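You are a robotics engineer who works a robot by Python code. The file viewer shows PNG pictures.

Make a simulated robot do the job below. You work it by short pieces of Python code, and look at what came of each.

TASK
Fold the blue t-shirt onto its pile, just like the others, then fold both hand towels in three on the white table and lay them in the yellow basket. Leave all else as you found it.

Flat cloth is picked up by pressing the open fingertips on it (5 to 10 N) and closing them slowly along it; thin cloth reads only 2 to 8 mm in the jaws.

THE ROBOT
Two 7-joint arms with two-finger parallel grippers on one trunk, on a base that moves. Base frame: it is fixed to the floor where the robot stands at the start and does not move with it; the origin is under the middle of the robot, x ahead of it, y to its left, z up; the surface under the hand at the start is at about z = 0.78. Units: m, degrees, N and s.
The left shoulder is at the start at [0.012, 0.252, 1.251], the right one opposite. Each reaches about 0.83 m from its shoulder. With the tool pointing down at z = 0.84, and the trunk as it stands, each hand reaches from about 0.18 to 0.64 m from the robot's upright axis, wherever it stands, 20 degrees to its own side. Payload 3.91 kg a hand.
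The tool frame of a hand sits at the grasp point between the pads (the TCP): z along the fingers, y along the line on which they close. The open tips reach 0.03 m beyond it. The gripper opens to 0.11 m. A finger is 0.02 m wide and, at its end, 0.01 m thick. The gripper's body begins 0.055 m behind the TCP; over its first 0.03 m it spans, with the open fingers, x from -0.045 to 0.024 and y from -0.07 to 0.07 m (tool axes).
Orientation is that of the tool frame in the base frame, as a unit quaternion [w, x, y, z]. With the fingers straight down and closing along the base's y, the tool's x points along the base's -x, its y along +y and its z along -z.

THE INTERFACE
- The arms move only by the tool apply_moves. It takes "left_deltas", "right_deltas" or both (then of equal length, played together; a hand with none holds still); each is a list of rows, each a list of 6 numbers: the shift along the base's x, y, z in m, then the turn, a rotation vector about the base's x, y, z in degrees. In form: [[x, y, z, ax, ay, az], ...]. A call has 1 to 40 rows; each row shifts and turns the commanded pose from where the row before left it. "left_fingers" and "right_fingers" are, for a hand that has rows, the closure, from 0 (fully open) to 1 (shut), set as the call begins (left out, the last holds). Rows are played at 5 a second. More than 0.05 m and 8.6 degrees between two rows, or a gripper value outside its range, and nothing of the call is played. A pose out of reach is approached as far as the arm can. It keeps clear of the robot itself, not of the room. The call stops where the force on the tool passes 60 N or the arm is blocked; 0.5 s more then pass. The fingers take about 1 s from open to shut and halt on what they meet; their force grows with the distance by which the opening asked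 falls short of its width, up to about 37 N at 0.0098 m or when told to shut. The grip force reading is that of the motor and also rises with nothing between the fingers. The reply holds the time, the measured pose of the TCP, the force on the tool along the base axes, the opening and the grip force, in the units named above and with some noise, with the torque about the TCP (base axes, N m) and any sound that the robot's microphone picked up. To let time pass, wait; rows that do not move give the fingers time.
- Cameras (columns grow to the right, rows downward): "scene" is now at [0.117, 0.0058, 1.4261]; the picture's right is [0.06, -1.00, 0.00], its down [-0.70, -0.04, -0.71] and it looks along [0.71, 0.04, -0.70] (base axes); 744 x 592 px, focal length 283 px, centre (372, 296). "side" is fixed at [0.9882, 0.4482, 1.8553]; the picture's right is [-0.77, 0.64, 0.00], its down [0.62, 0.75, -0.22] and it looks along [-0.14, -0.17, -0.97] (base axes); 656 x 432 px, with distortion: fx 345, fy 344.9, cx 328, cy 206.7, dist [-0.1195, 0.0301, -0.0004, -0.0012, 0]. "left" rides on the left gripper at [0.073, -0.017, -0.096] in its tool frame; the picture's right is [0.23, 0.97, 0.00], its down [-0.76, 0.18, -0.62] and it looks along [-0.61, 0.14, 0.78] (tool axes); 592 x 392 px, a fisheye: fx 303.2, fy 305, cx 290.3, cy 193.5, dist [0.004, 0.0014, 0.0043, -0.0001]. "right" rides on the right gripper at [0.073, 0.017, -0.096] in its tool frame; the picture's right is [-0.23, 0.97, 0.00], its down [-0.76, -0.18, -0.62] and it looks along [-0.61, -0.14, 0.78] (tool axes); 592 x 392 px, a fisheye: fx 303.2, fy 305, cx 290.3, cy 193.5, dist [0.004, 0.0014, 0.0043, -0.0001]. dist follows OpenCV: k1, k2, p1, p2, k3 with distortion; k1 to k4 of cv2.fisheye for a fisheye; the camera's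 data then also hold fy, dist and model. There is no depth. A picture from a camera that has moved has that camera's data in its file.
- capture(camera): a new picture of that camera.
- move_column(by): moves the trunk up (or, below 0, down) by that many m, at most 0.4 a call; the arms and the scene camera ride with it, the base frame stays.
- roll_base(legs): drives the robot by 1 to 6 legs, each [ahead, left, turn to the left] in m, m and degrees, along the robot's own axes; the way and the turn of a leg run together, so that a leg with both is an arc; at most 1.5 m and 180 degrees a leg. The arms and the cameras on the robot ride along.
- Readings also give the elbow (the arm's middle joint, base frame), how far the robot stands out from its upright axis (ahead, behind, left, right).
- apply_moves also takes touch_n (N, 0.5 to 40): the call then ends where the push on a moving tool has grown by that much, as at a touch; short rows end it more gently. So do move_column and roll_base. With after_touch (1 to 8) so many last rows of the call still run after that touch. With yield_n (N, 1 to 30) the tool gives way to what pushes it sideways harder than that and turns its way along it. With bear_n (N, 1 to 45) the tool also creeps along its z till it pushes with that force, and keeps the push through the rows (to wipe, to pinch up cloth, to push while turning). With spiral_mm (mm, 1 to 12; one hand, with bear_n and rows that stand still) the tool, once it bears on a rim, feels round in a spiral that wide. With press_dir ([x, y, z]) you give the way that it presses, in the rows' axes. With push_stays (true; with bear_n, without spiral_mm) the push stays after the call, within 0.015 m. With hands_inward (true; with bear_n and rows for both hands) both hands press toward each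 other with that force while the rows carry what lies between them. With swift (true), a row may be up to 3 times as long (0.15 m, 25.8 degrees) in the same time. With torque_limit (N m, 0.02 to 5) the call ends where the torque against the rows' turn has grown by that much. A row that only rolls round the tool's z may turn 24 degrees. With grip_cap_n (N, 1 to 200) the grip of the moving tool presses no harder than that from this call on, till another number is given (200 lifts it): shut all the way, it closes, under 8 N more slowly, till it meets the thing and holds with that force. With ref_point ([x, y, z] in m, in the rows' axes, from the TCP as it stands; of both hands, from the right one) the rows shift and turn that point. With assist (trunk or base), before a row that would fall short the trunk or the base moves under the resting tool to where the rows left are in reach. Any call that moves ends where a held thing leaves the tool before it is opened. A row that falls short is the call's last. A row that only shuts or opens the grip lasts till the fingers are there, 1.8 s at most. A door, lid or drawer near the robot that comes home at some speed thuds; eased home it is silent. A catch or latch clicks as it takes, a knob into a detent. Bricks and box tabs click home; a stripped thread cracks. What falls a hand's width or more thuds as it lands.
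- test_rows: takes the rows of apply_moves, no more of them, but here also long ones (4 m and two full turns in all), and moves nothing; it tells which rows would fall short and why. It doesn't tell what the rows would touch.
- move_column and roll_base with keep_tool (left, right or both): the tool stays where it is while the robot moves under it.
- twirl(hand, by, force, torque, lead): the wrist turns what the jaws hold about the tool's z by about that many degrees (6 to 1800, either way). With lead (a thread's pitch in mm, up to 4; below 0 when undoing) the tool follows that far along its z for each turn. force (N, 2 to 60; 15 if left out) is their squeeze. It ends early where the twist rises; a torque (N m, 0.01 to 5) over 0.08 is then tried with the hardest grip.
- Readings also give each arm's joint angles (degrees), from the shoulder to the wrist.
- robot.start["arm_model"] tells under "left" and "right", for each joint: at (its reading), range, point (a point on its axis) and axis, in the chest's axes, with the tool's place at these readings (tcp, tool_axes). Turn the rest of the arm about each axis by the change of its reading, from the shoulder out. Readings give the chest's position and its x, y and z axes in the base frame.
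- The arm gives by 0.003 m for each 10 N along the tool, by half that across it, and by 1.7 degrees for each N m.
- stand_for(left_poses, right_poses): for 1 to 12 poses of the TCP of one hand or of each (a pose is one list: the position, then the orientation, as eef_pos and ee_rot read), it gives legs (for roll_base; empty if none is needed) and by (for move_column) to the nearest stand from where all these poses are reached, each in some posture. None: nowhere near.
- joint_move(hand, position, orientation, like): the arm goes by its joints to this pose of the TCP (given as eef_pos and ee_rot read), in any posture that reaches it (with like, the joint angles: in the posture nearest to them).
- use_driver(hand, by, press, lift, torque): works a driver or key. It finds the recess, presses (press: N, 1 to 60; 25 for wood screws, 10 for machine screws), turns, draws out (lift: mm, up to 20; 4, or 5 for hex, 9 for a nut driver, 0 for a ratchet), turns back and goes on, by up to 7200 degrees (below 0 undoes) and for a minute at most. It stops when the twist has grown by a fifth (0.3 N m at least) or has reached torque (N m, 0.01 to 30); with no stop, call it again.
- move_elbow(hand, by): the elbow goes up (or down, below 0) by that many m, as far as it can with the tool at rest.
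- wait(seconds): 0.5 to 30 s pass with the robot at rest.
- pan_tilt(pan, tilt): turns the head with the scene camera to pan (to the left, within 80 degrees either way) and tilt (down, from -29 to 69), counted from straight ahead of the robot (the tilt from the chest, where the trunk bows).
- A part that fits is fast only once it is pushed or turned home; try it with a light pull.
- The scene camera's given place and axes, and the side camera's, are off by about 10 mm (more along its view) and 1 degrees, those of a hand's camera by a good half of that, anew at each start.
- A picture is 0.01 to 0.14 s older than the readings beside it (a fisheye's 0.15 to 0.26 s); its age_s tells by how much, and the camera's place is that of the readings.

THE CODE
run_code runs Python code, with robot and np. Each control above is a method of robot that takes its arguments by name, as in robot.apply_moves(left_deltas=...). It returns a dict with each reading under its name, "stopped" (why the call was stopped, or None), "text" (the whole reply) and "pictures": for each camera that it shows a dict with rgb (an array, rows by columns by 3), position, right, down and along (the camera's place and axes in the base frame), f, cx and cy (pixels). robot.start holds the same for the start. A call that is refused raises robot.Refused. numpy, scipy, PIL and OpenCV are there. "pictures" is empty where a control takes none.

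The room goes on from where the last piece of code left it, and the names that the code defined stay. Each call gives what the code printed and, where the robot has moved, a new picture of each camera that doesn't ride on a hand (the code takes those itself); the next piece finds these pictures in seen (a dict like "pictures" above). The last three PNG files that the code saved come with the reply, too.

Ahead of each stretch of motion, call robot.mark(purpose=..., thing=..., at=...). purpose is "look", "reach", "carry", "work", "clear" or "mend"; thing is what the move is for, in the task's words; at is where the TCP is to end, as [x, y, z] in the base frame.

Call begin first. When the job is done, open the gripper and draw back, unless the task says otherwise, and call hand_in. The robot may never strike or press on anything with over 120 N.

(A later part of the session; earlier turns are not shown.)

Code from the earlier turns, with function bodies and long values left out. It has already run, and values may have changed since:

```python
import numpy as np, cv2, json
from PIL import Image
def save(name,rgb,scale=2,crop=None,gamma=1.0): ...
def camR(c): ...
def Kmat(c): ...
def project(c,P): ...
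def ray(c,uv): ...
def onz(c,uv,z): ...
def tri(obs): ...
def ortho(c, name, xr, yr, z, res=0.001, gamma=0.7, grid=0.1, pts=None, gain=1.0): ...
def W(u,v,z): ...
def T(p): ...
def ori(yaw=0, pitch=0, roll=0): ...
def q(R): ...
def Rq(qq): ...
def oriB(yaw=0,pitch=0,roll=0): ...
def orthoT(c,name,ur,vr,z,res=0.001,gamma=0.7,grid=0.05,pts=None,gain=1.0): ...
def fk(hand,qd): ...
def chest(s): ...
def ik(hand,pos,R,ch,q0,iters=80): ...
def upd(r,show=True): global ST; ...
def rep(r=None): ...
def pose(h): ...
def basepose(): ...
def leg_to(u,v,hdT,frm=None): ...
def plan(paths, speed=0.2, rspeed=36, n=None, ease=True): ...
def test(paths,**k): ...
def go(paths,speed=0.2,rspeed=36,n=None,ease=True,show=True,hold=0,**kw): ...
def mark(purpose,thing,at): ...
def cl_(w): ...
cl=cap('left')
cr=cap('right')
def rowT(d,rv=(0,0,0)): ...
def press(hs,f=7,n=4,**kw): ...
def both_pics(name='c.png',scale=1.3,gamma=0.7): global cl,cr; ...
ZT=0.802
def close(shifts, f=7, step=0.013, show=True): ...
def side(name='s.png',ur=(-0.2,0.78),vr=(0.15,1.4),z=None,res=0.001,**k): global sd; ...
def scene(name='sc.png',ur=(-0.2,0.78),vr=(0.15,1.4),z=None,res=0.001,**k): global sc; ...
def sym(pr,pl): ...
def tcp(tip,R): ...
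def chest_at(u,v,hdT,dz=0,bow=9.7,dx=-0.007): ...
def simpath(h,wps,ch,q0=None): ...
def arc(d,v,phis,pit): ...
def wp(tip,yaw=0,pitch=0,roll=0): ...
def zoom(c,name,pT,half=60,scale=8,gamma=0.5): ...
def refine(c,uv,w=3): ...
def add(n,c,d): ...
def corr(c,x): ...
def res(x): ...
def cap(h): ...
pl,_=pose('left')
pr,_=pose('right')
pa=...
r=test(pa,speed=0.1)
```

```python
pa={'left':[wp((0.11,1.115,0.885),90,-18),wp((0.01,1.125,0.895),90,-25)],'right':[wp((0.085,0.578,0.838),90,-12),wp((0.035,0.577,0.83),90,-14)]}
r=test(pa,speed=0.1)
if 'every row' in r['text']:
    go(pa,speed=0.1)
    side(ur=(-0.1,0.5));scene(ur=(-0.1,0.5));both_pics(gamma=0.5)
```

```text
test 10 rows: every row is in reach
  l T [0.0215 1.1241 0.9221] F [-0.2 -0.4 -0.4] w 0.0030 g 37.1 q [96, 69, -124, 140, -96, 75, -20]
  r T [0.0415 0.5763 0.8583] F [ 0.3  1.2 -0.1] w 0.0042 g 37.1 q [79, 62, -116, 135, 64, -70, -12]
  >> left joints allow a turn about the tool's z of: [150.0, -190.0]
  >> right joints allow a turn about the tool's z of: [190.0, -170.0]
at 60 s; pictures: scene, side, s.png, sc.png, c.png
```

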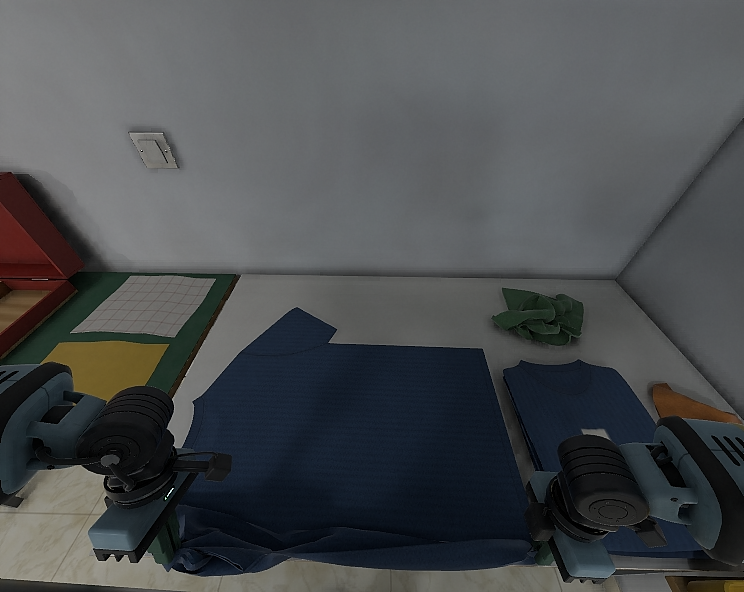

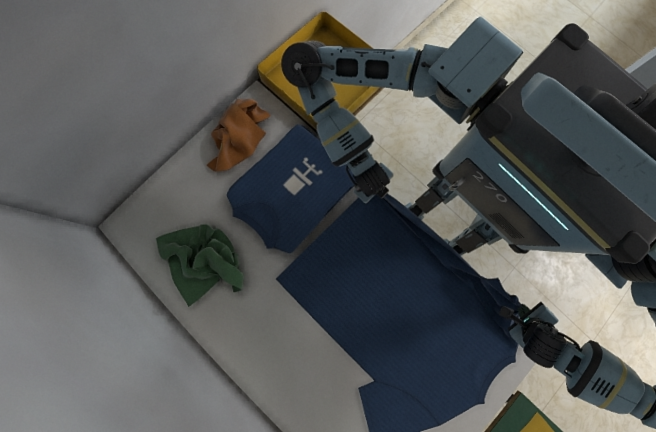

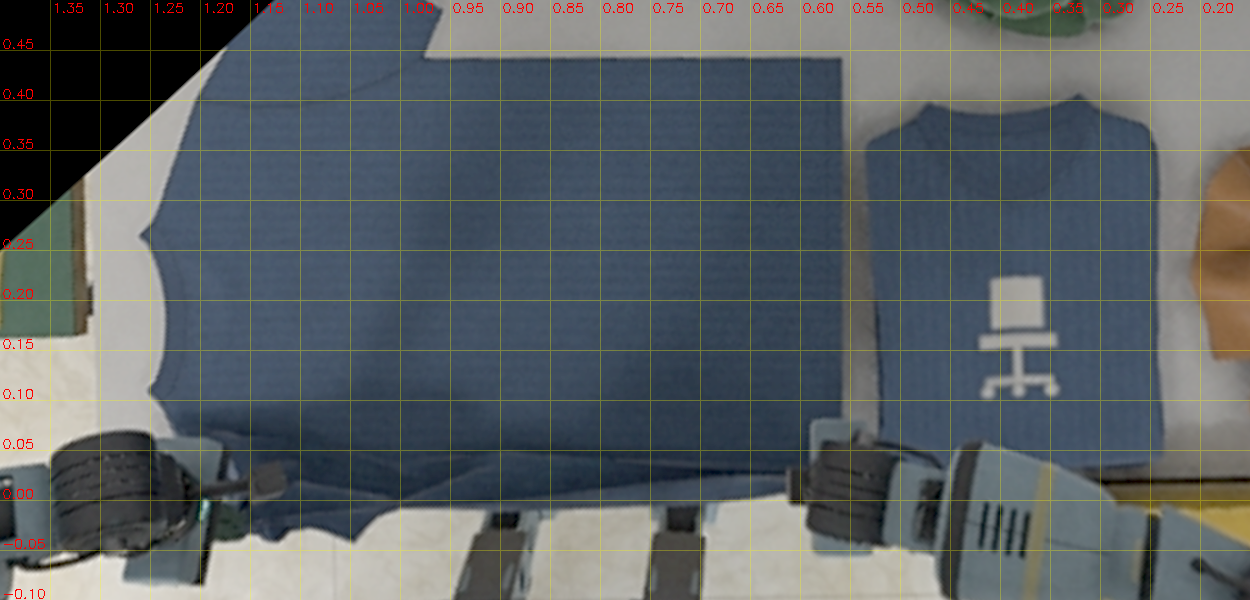

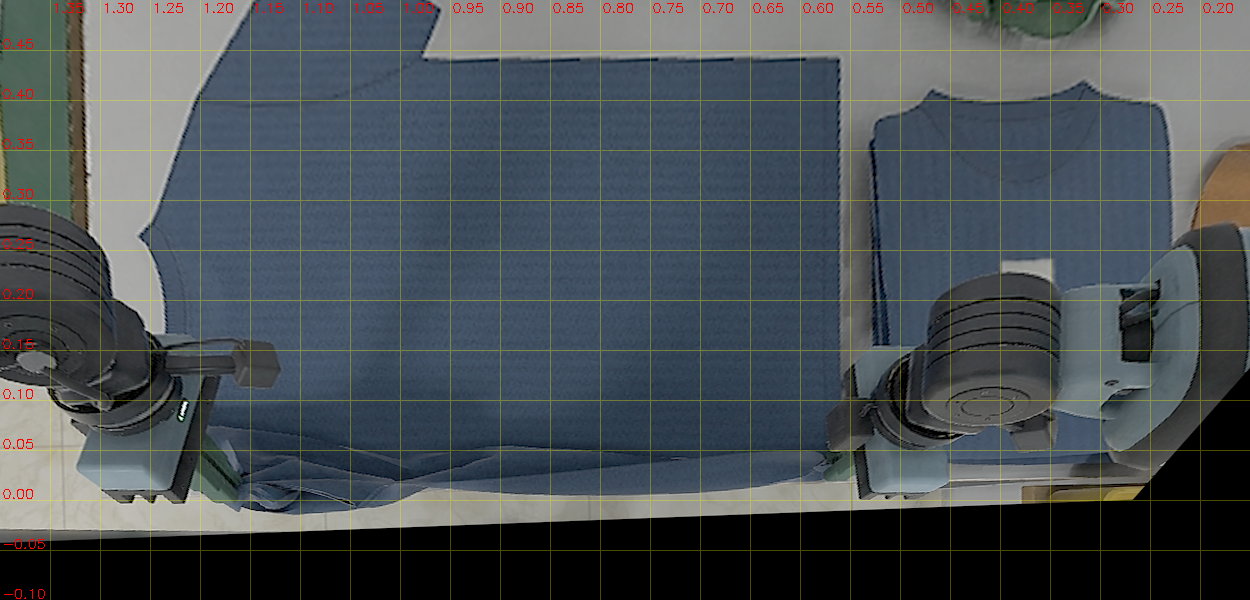

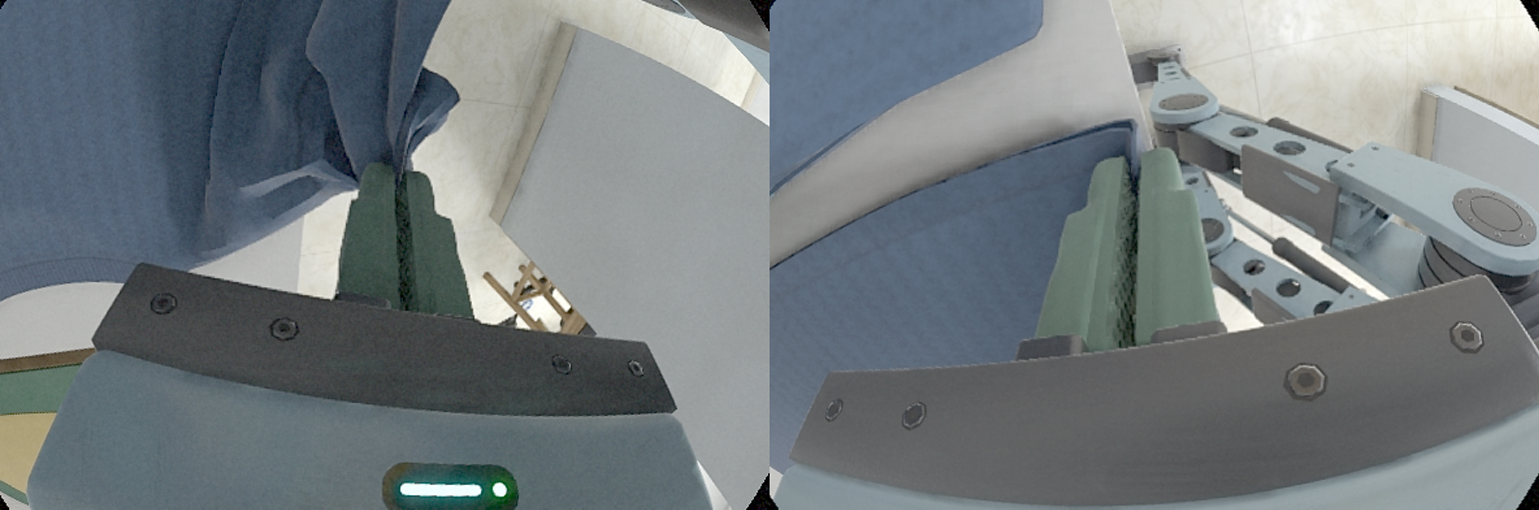

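```python
pa={'left':[wp((0.09,1.122,0.882),90,-32),wp((0.165,1.118,0.845),90,-42)],'right':[wp((0.06,0.577,0.832),90,-28),wp((0.085,0.577,0.824),90,-42)]}
r=test(pa,speed=0.1)
if 'every row' in r['text']:
    go(pa,speed=0.1)
    side(ur=(-0.1,0.5));scene(ur=(-0.1,0.5));both_pics(gamma=0.5)
```

```text
test 10 rows: every row is in reach
  l T [0.1854 1.1182 0.8673] F [-0.3  0.1  0.2] w 0.0030 g 37.0 q [88, 43, -117, 88, -67, 86, -50]
  r T [0.1057 0.5771 0.8469] F [0.  0.7 0. ] w 0.0038 g 36.7 q [80, 47, -112, 102, 104, -82, -39]
  >> left joints allow a turn about the tool's z of: [120.0, -230.0]
  >> right joints allow a turn about the tool's z of: [220.0, -130.0]
at 63 s; pictures: scene, side, s.png, sc.png, c.png
```

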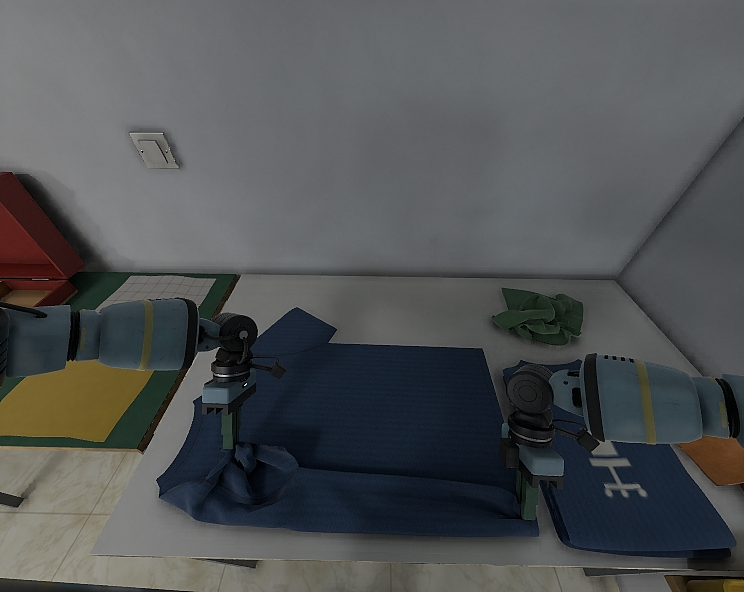

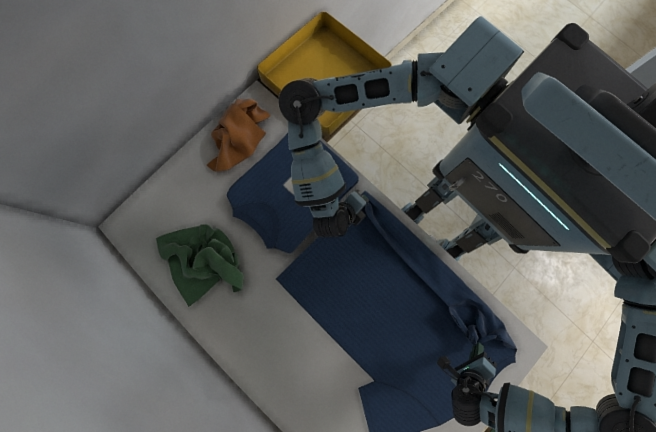

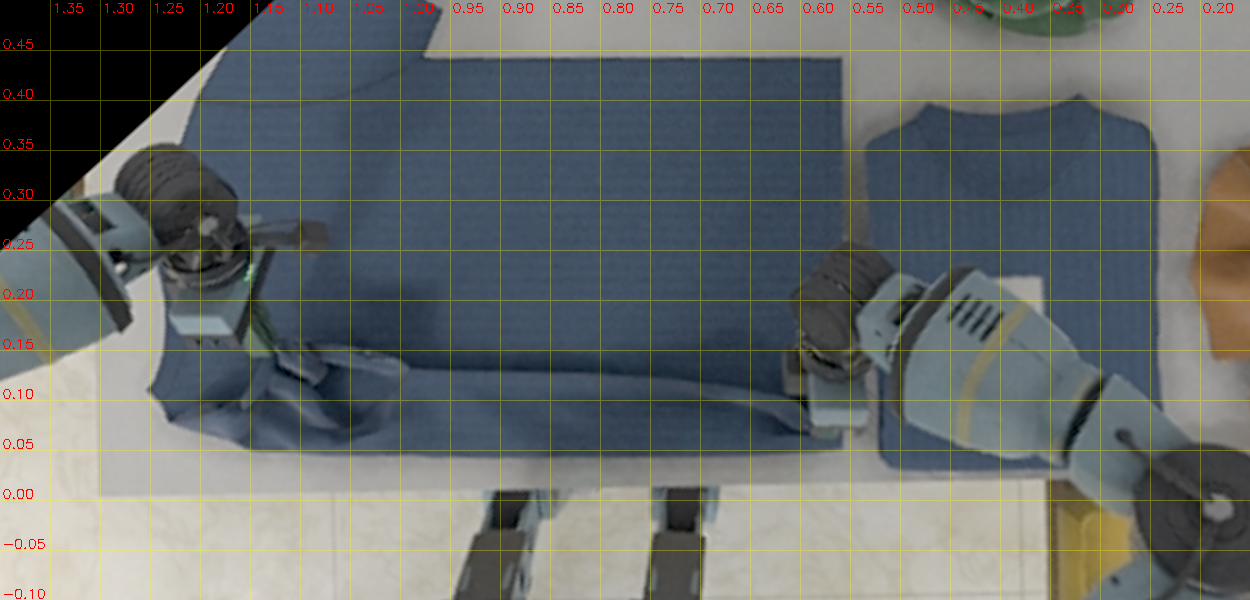

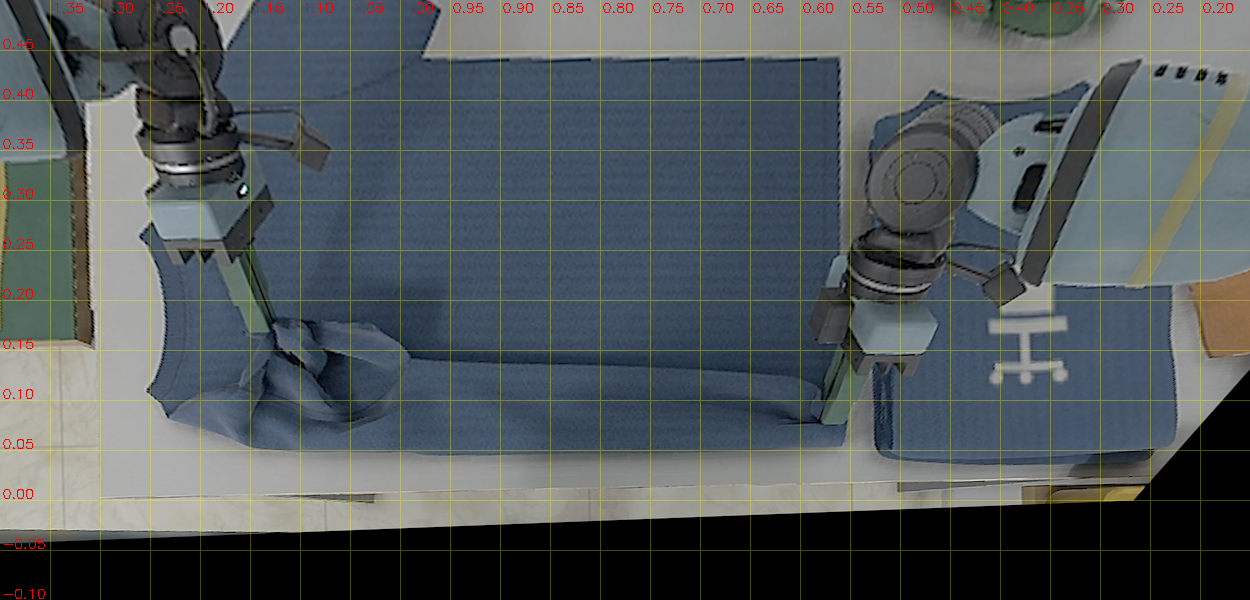

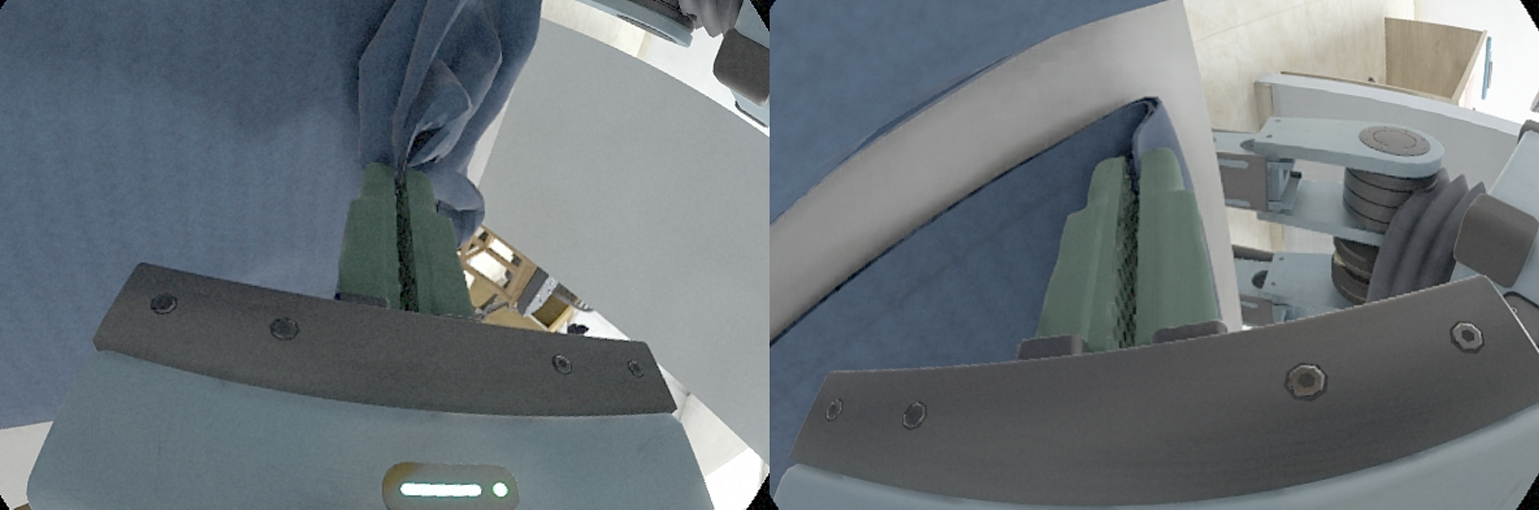

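```python
pa={'left':[wp((0.205,1.118,0.826),90,-44)],'right':[wp((0.094,0.577,0.82),90,-44)]}
r=test(pa,speed=0.08)
go(pa,speed=0.08)
side('a.png',ur=(-0.05,0.35))
pa={'left':[wp((0.255,1.115,0.84),90,-38),wp((0.33,1.09,0.875),90,-15),((0.40,1.07,0.92),ori(90))],
    'right':[wp((0.14,0.577,0.832),90,-38),wp((0.28,0.58,0.87),90,-15),((0.39,0.575,0.90),ori(90))]}
r=test(pa,speed=0.2,rspeed=40)
if 'every row' in r['text']:
    mark('clear','blue t-shirt',(0.39,0.575,0.90))
    upd(robot.apply_moves(left_deltas=[[0]*6]*2,right_deltas=[[0]*6]*2,left_fingers=cl_(0.02),right_fingers=cl_(0.02)),False)
    go(pa,speed=0.2,rspeed=40)
    side(ur=(-0.1,0.65));scene(ur=(-0.1,0.65))
```

```text
test 4 rows: every row is in reach
  l T [0.2265 1.1187 0.8476] F [-0.3  0.  -0.6] w 0.0030 g 37.0 q [86, 35, -117, 72, -64, 90, -59]
  r T [0.1144 0.5773 0.8412] F [0.2 1.  0.1] w 0.0038 g 37.0 q [79, 45, -112, 98, 106, -84, -42]
  >> left joints allow a turn about the tool's z of: [110.0, -240.0]
  >> right joints allow a turn about the tool's z of: [220.0, -130.0]
test 9 rows: every row is in reach
  l T [0.3996 1.0693 0.9197] F [-0.2  0.  -0.2] w 0.0198 g 0.0 q [98, 32, -113, 74, -85, 67, -47]
  r T [0.3901 0.5748 0.8998] F [-0.3  0.7 -0.3] w 0.0198 g 0.0 q [90, 35, -104, 74, 88, -70, -50]
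  >> left joints allow a turn about the tool's z of: [120.0, -220.0]
  >> right joints allow a turn about the tool's z of: [220.0, -120.0]
at 68 s; pictures: scene, side, a.png, s.png, sc.png
```

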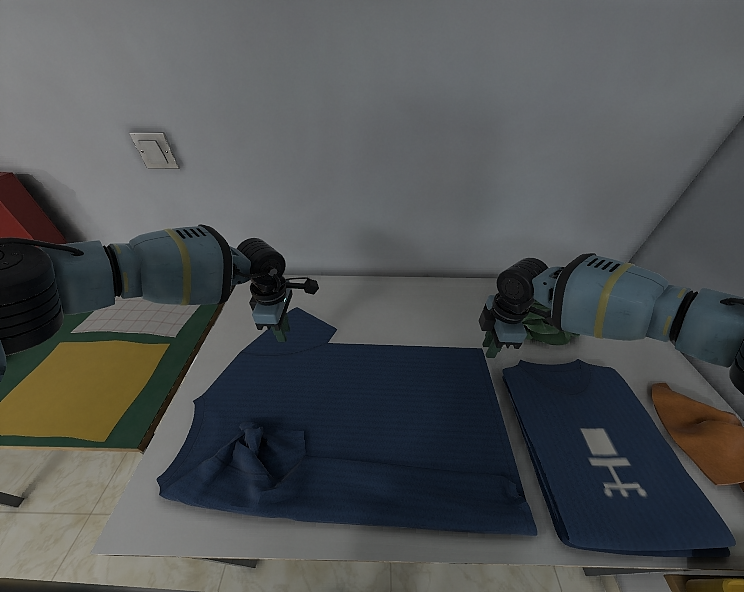

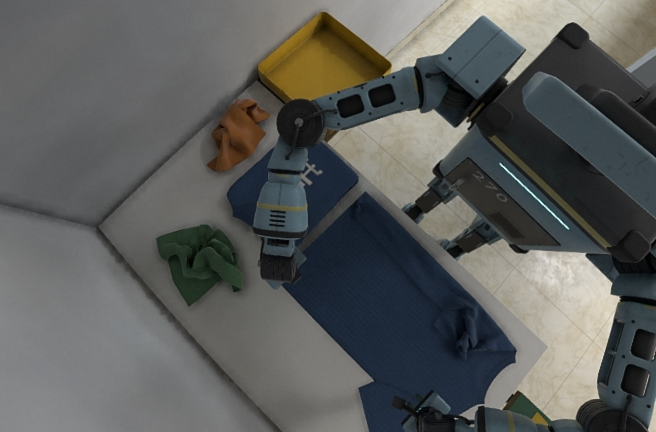

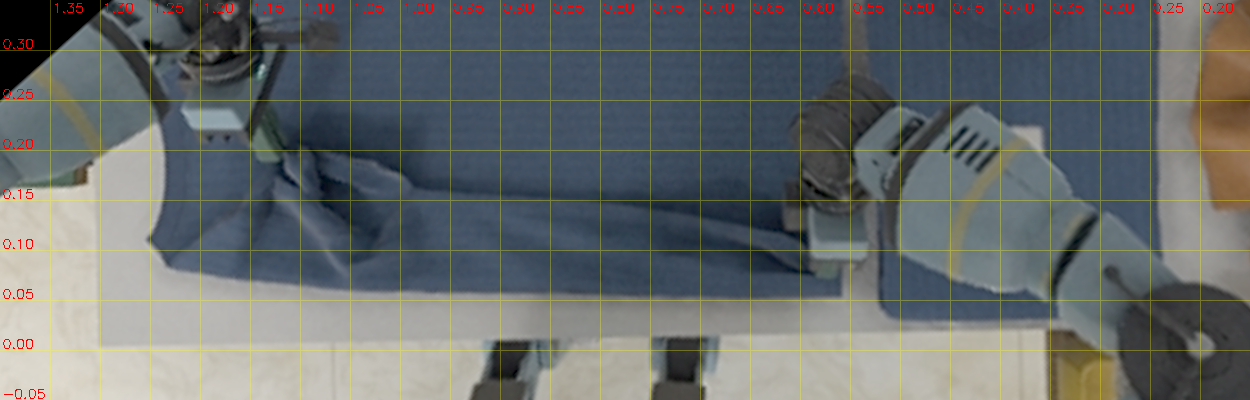

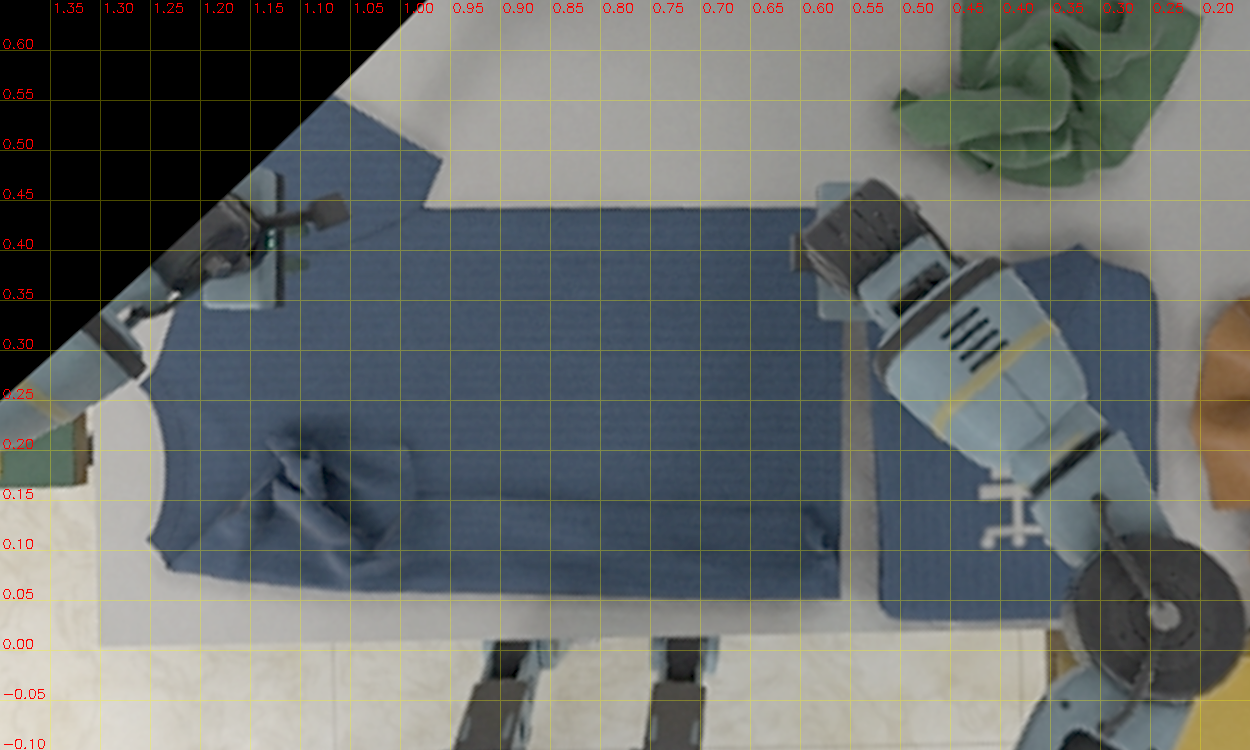

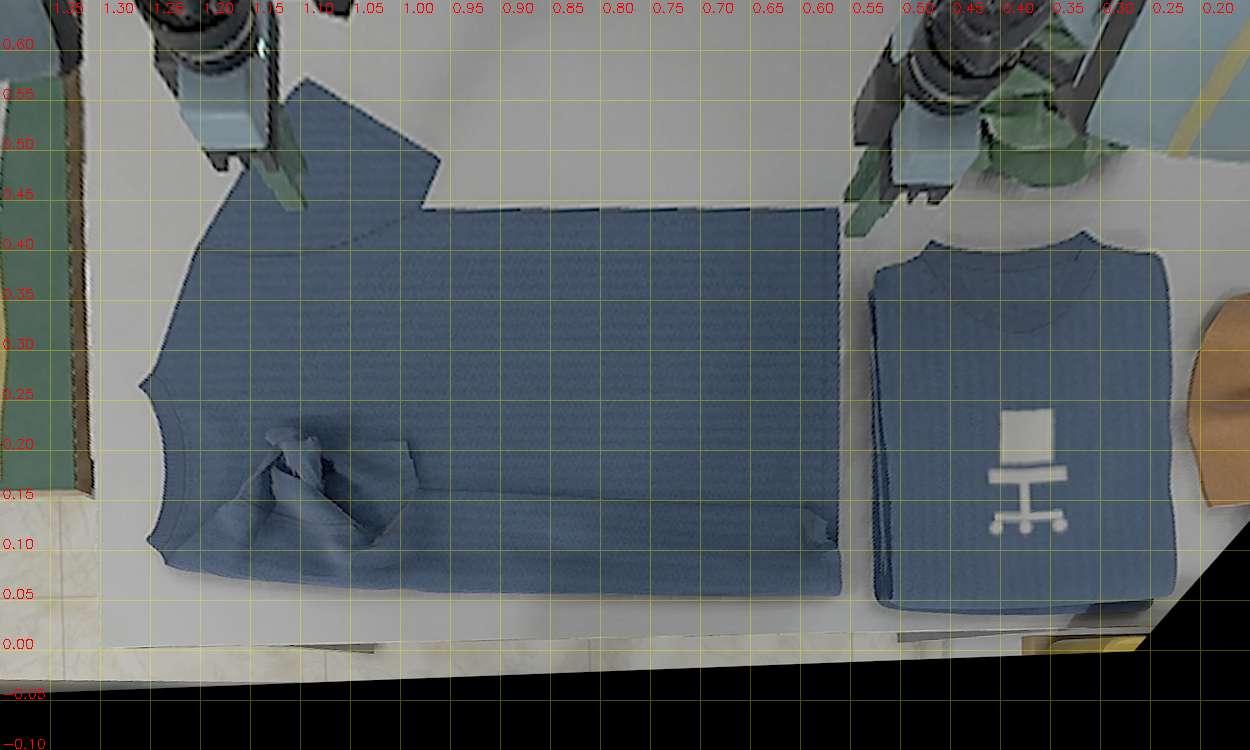

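```python
simpath('left',[((0.53,1.085,0.8335),ori(90))],chest_at(-0.10,0.84,0,dz=-0.08,bow=12,dx=0.0))
mark('reach','blue t-shirt',(0.53,1.085,0.834))
upd(robot.roll_base(legs=[leg_to(-0.10,0.84,0)]),False); print(basepose())
pl,_=pose('left');pr,_=pose('right'); print(pl,pr)
r=upd(robot.move_column(by=-0.06)); print(r['text'])
pa={'left':[((0.53,1.085,0.87),ori(90)),((0.53,1.085,0.833),ori(90))],'right':[((0.425,0.573,0.86),ori(90)),((0.425,0.573,0.833),ori(90))]}
r=test(pa)
```

```text
l [0.53  1.085 0.834] [ 89.  16. -92.  36. -93.  77. -70.] err 0.000 0.0 [0.24 1.16 1.1 ]
(np.float64(-0.09908666199370496), np.float64(0.8379022159028733), np.float64(-0.20000000000000018))
[0.4377 1.0715 0.921 ] [0.431  0.5763 0.9012]
  l T [0.4388 1.0711 0.8616] F [ 0.1 -0.4 -0.5] w 0.0198 g 0.1 q [95, 39, -89, 86, -102, 81, -41]
  r T [0.4326 0.5753 0.842 ] F [-0.2  0.7 -0.3] w 0.0198 g 0.1 q [78, 39, -65, 86, 65, -90, -49]
time: 70.5
left_eef_pos: [1.0506, 0.8522, 0.8616]
left_ee_rot: [-0.002, 0.747, -0.665, -0.002]
left_ft_force: [0.1, -0.4, -0.5]
left_moment: [0.05, 0.04, -0.01]
left_width: 0.0198
left_grasp_force: 0.1
left_joint angles: [95.3, 39.4, -88.6, 86.5, -102.2, 80.6, -41.4]
left_elbow: [0.8071, 1.031, 1.1091]
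right_eef_pos: [1.0979, 0.3587, 0.842]
right_ee_rot: [0.001, 0.746, -0.666, -0.002]
right_ft_force: [-0.2, 0.7, -0.3]
right_moment: [-0.1, -0.03, 0.0]
right_width: 0.0198
right_grasp_force: 0.1
right_joint angles: [78.0, 39.4, -65.4, 86.2, 64.9, -90.1, -49.2]
right_elbow: [0.87, 0.1509, 1.0448]
trunk travel left (down, up): [-0.444, 0.07]
robot x, y, heading: [0.5411, 0.5623, 6.0]
stands out: [0.59, 0.28, 0.51, 0.52]
chest position: [0.5705, 0.5636, 1.1928]
chest axes: [[0.9253, 0.0981, -0.3664], [-0.1054, 0.9944, 0.0], [0.3644, 0.0386, 0.9305]]
head pan, tilt: [3.6, 44.6]
test 5 rows: every row is in reach
at 71 s; pictures: scene, side
```

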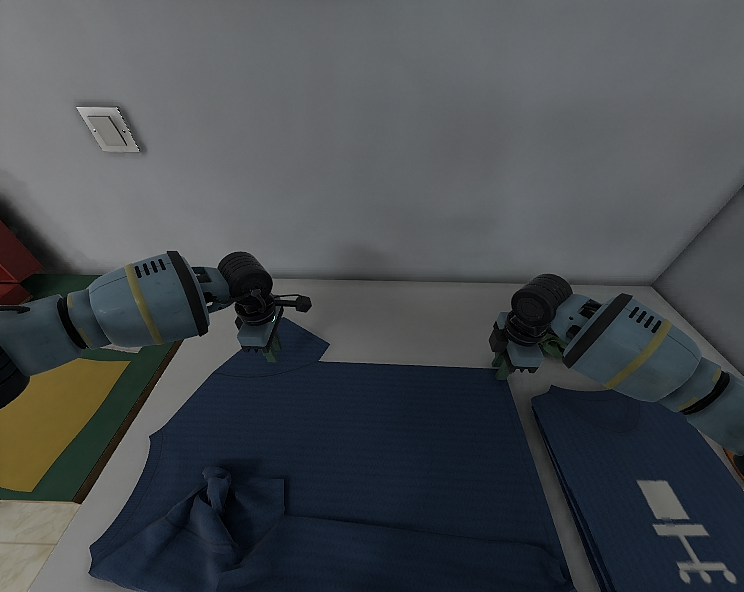

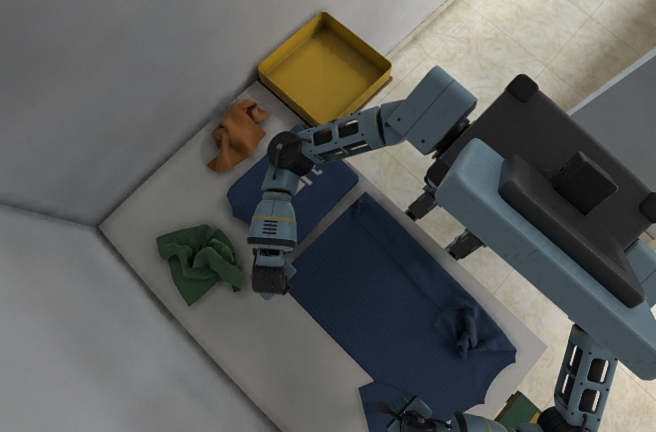

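```python
go({'left':[((0.535,1.087,0.845),ori(90))],'right':[((0.428,0.568,0.843),ori(90))]},speed=0.15,left_fingers=cl_(0.036),right_fingers=cl_(0.036),hold=1)
both_pics(gamma=0.6)
def handortho(name,cL,cR,half=0.08,z=None,res=0.00025):
    ims=[]
    for c,p in ((cl,cL),(cr,cR)):
        if p is None: continue
        orthoT(c,'tmp.jpg',(p[0]-half,p[0]+half),(p[1]-half,p[1]+half),z or ZT,res=res,grid=0.02,gamma=0.55,pts=[p]); ims.append(np.array(Image.open('tmp.jpg')))
    hh=min(i.shape[0] for i in ims)
    Image.fromarray(np.hstack([i[:hh] for i in ims])).save(name)
handortho('a.png',pose('left')[0],pose('right')[0])
```

```text
l T [0.5349 1.0876 0.8442] F [-0.4  0.1  0. ] w 0.0357 g 0.2 q [96, 24, -87, 50, -99, 78, -63]
  r T [0.4277 0.5692 0.8416] F [-0.1  0.3 -0.1] w 0.0357 g 0.1 q [78, 41, -65, 88, 65, -90, -49]
  >> left joints allow a turn about the tool's z of: [110.0, -240.0]
  >> right joints allow a turn about the tool's z of: [240.0, -120.0]
at 72 s; pictures: scene, side, c.png, a.png
```

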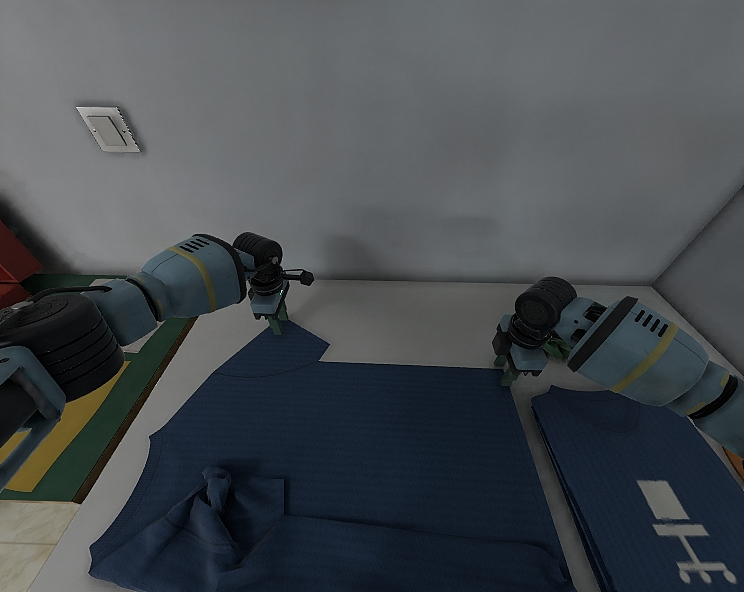

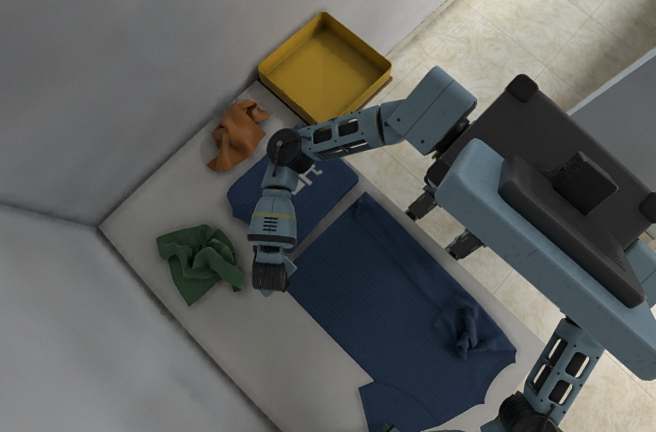

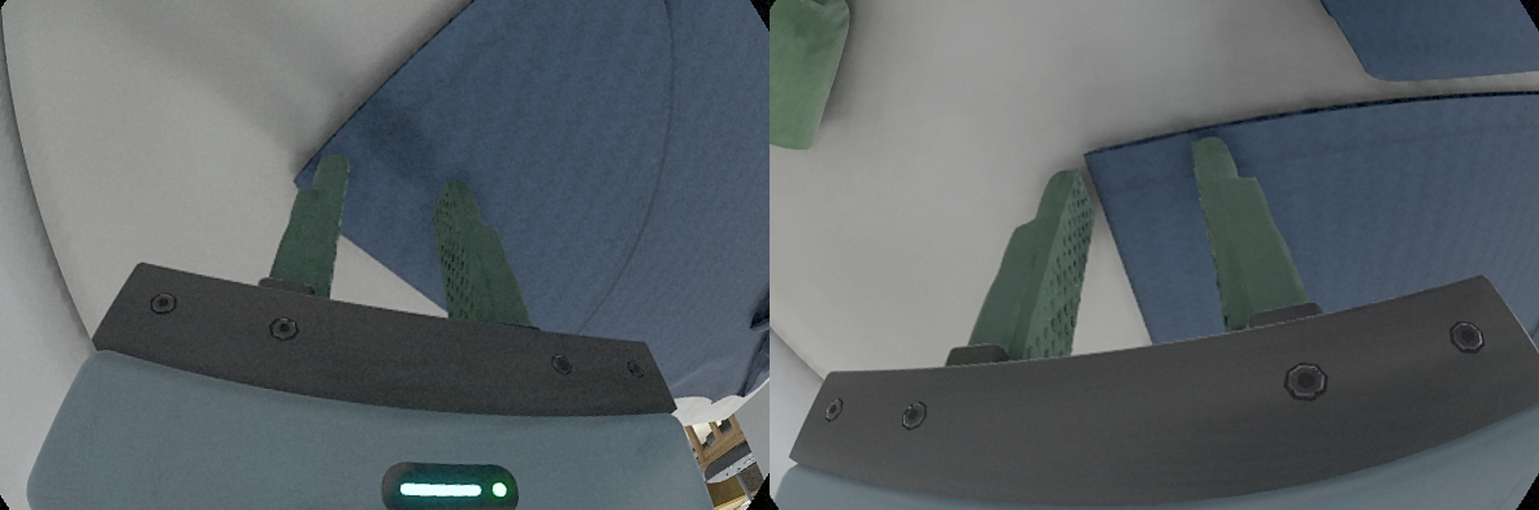

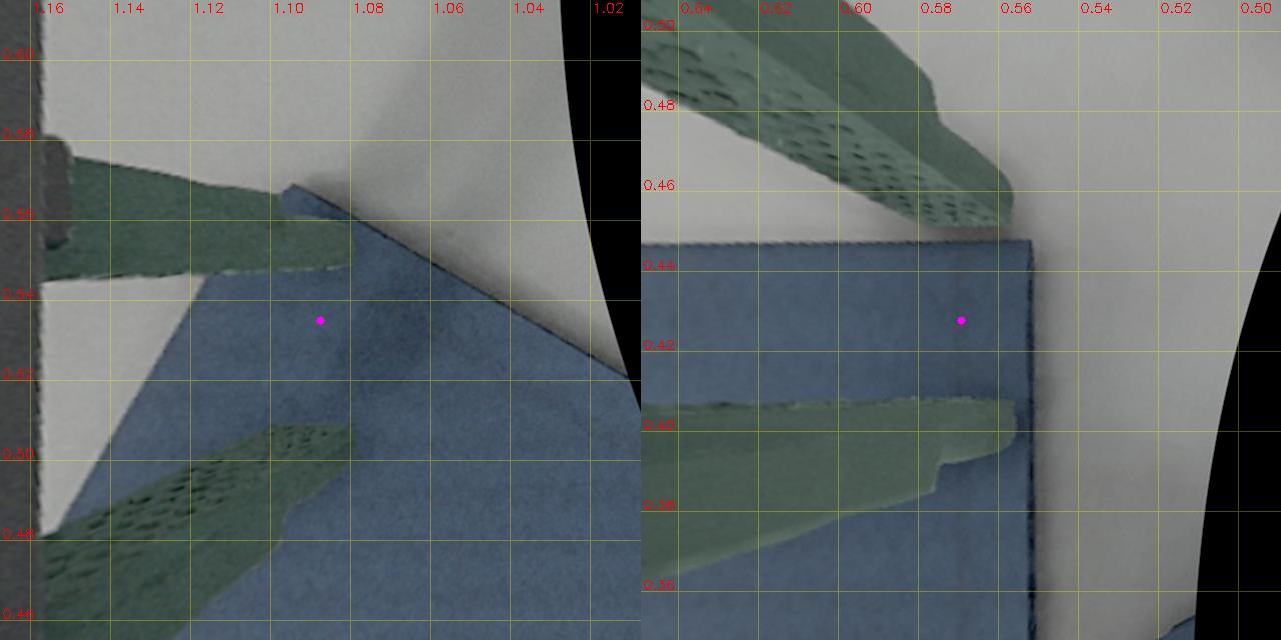

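```python
go({'left':[((0.536,1.086,0.839),ori(90))],'right':[((0.423,0.572,0.839),ori(90))]},speed=0.1,show=False)
press(['left','right'],n=3)
close({'left':(-0.014,0,0),'right':(-0.014,0,0)},step=0.0125)
both_pics(gamma=0.6)
```

```text
l T [0.536  1.0859 0.8344] F [-0.9  0.9  7.1] w 0.0357 g 0.1 q [95, 23, -87, 48, -99, 77, -64]
  r T [0.4231 0.5712 0.8338] F [-0.2 -0.7  7.5] w 0.0357 g 0.0 q [77, 41, -66, 88, 64, -89, -48]
  >> left joints allow a turn about the tool's z of: [100.0, -240.0]
  >> right joints allow a turn about the tool's z of: [250.0, -130.0]
1 74.8 [(0.0236, 8.8, 0.8343), (0.0228, 6.7, 0.8336)] None
2 75.7 [(0.011, 7.3, 0.8344), (0.0099, 7.0, 0.8341)] None
3 76.5 [(0.0046, 6.7, 0.8344), (0.0038, 7.4, 0.8339)] None
  l T [0.5235 1.0853 0.8344] F [1.6 0.3 6.7] w 0.0046 g 9.5 q [94, 26, -87, 55, -100, 77, -60]
  r T [0.4105 0.5724 0.8339] F [1.7 0.5 7.4] w 0.0038 g 15.2 q [76, 42, -65, 92, 64, -89, -46]
  >> left joints allow a turn about the tool's z of: [110.0, -230.0]
  >> right joints allow a turn about the tool's z of: [240.0, -130.0]
at 77 s; pictures: scene, side, c.png
```

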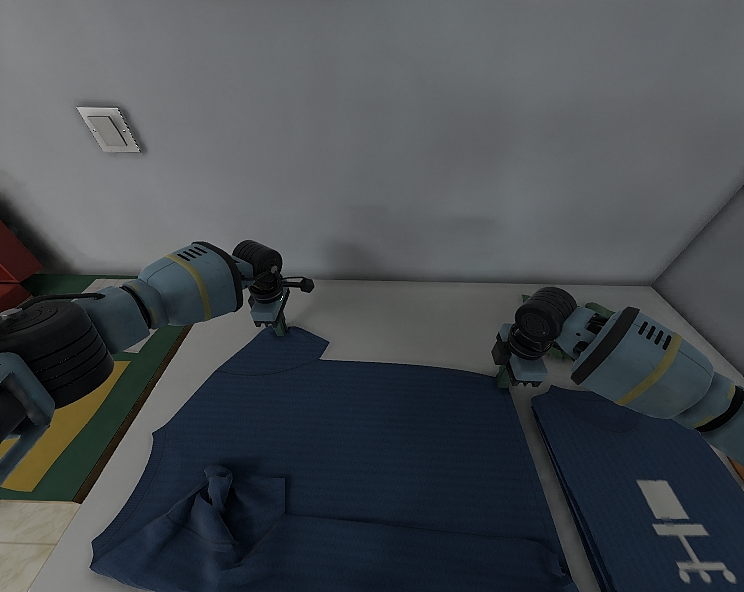

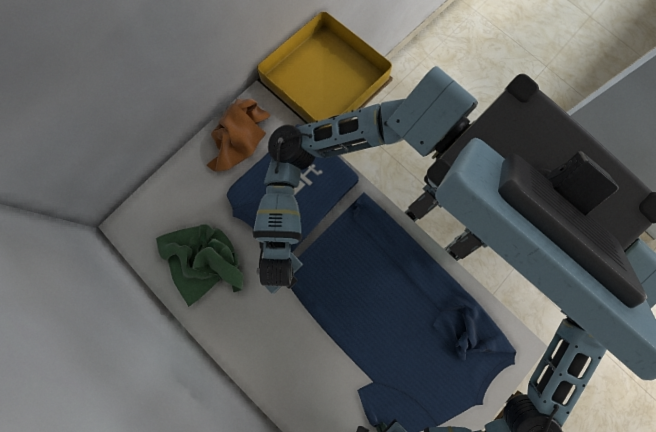

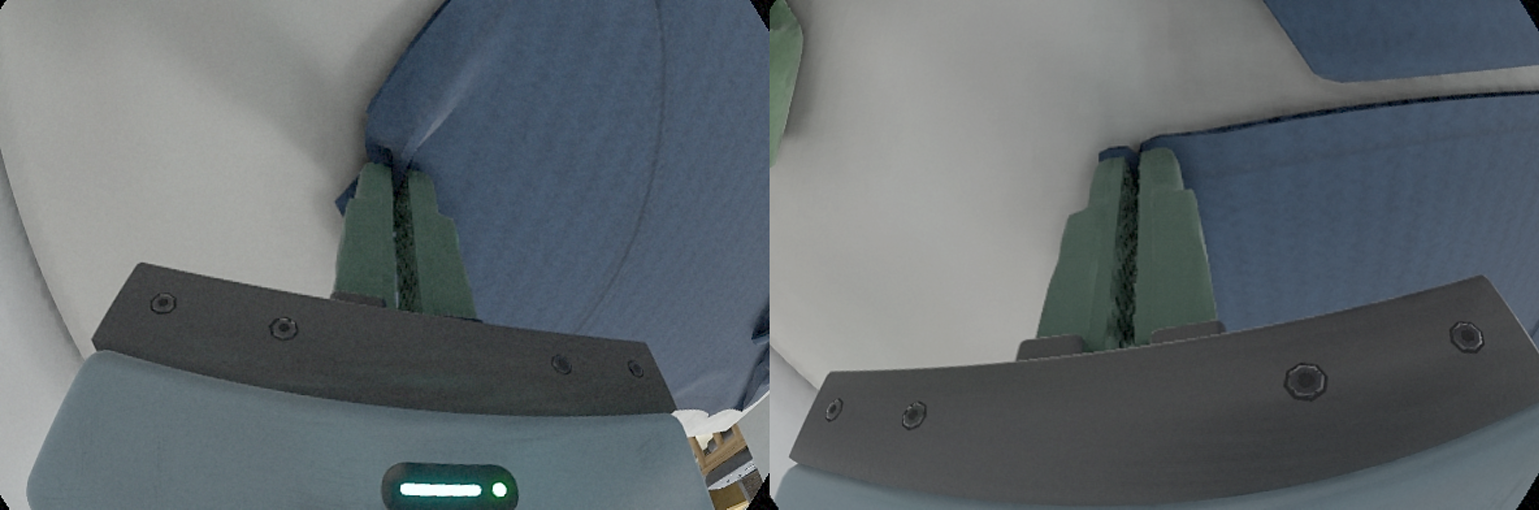

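```python
pa={'left':[wp((0.47,1.086,0.865),90,5),wp((0.345,1.086,0.925),90,18)],'right':[wp((0.387,0.572,0.832),90,5),wp((0.338,0.572,0.853),90,18)]}
r=test(pa,speed=0.14)
if 'every row' in r['text']:
    mark('work','blue t-shirt',(0.265,0.572,0.845))
    go(pa,speed=0.14)
    r=upd(robot.roll_base(legs=[leg_to(-0.24,0.84,0)],keep_tool='both')); print(basepose())
    pa={'left':[wp((0.26,1.086,0.895),90,28),wp((0.195,1.086,0.86),90,36)],'right':[wp((0.308,0.572,0.845),90,28),wp((0.285,0.572,0.832),90,36)]}
    r=test(pa,speed=0.12)
    if 'every row' in r['text']: go(pa,speed=0.12)
    side(ur=(-0.05,0.55));scene(ur=(-0.05,0.55));both_pics(gamma=0.6)
```

```text
test 10 rows: every row is in reach
  l T [0.334  1.0859 0.9497] F [ 0.1 -0.4  0. ] w 0.0042 g 8.4 q [98, 60, -85, 129, -116, 83, -20]
  r T [0.3271 0.5711 0.8783] F [-0.5  0.4 -0.2] w 0.0034 g 14.5 q [67, 59, -63, 126, 50, -84, -28]
  >> left joints allow a turn about the tool's z of: [160.0, -200.0]
  >> right joints allow a turn about the tool's z of: [250.0, -150.0]
  l T [0.3372 1.0867 0.9496] F [-0.3 -0.2  0.1] w 0.0042 g 8.2 q [101, 45, -84, 96, -112, 78, -38]
  r T [0.3294 0.5717 0.878 ] F [-0.3  0.2 -0.2] w 0.0034 g 14.5 q [78, 44, -64, 95, 54, -80, -45]
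(np.float64(-0.24083015424780066), np.float64(0.8396204718829696), np.float64(-0.10000000000000053))
test 9 rows: every row is in reach
  l T [0.1762 1.0858 0.8843] F [ 0.  -0.5  0. ] w 0.0042 g 8.8 q [84, 62, -93, 136, -155, 75, -6]
  r T [0.2671 0.5721 0.8562] F [-0.3  0.3 -0.1] w 0.0034 g 14.4 q [64, 55, -65, 117, 29, -69, -27]
  >> left joints allow a turn about the tool's z of: [190.0, -220.0]
  >> right joints allow a turn about the tool's z of: [270.0, -190.0]
at 86 s; pictures: scene, side, s.png, sc.png, c.png
```

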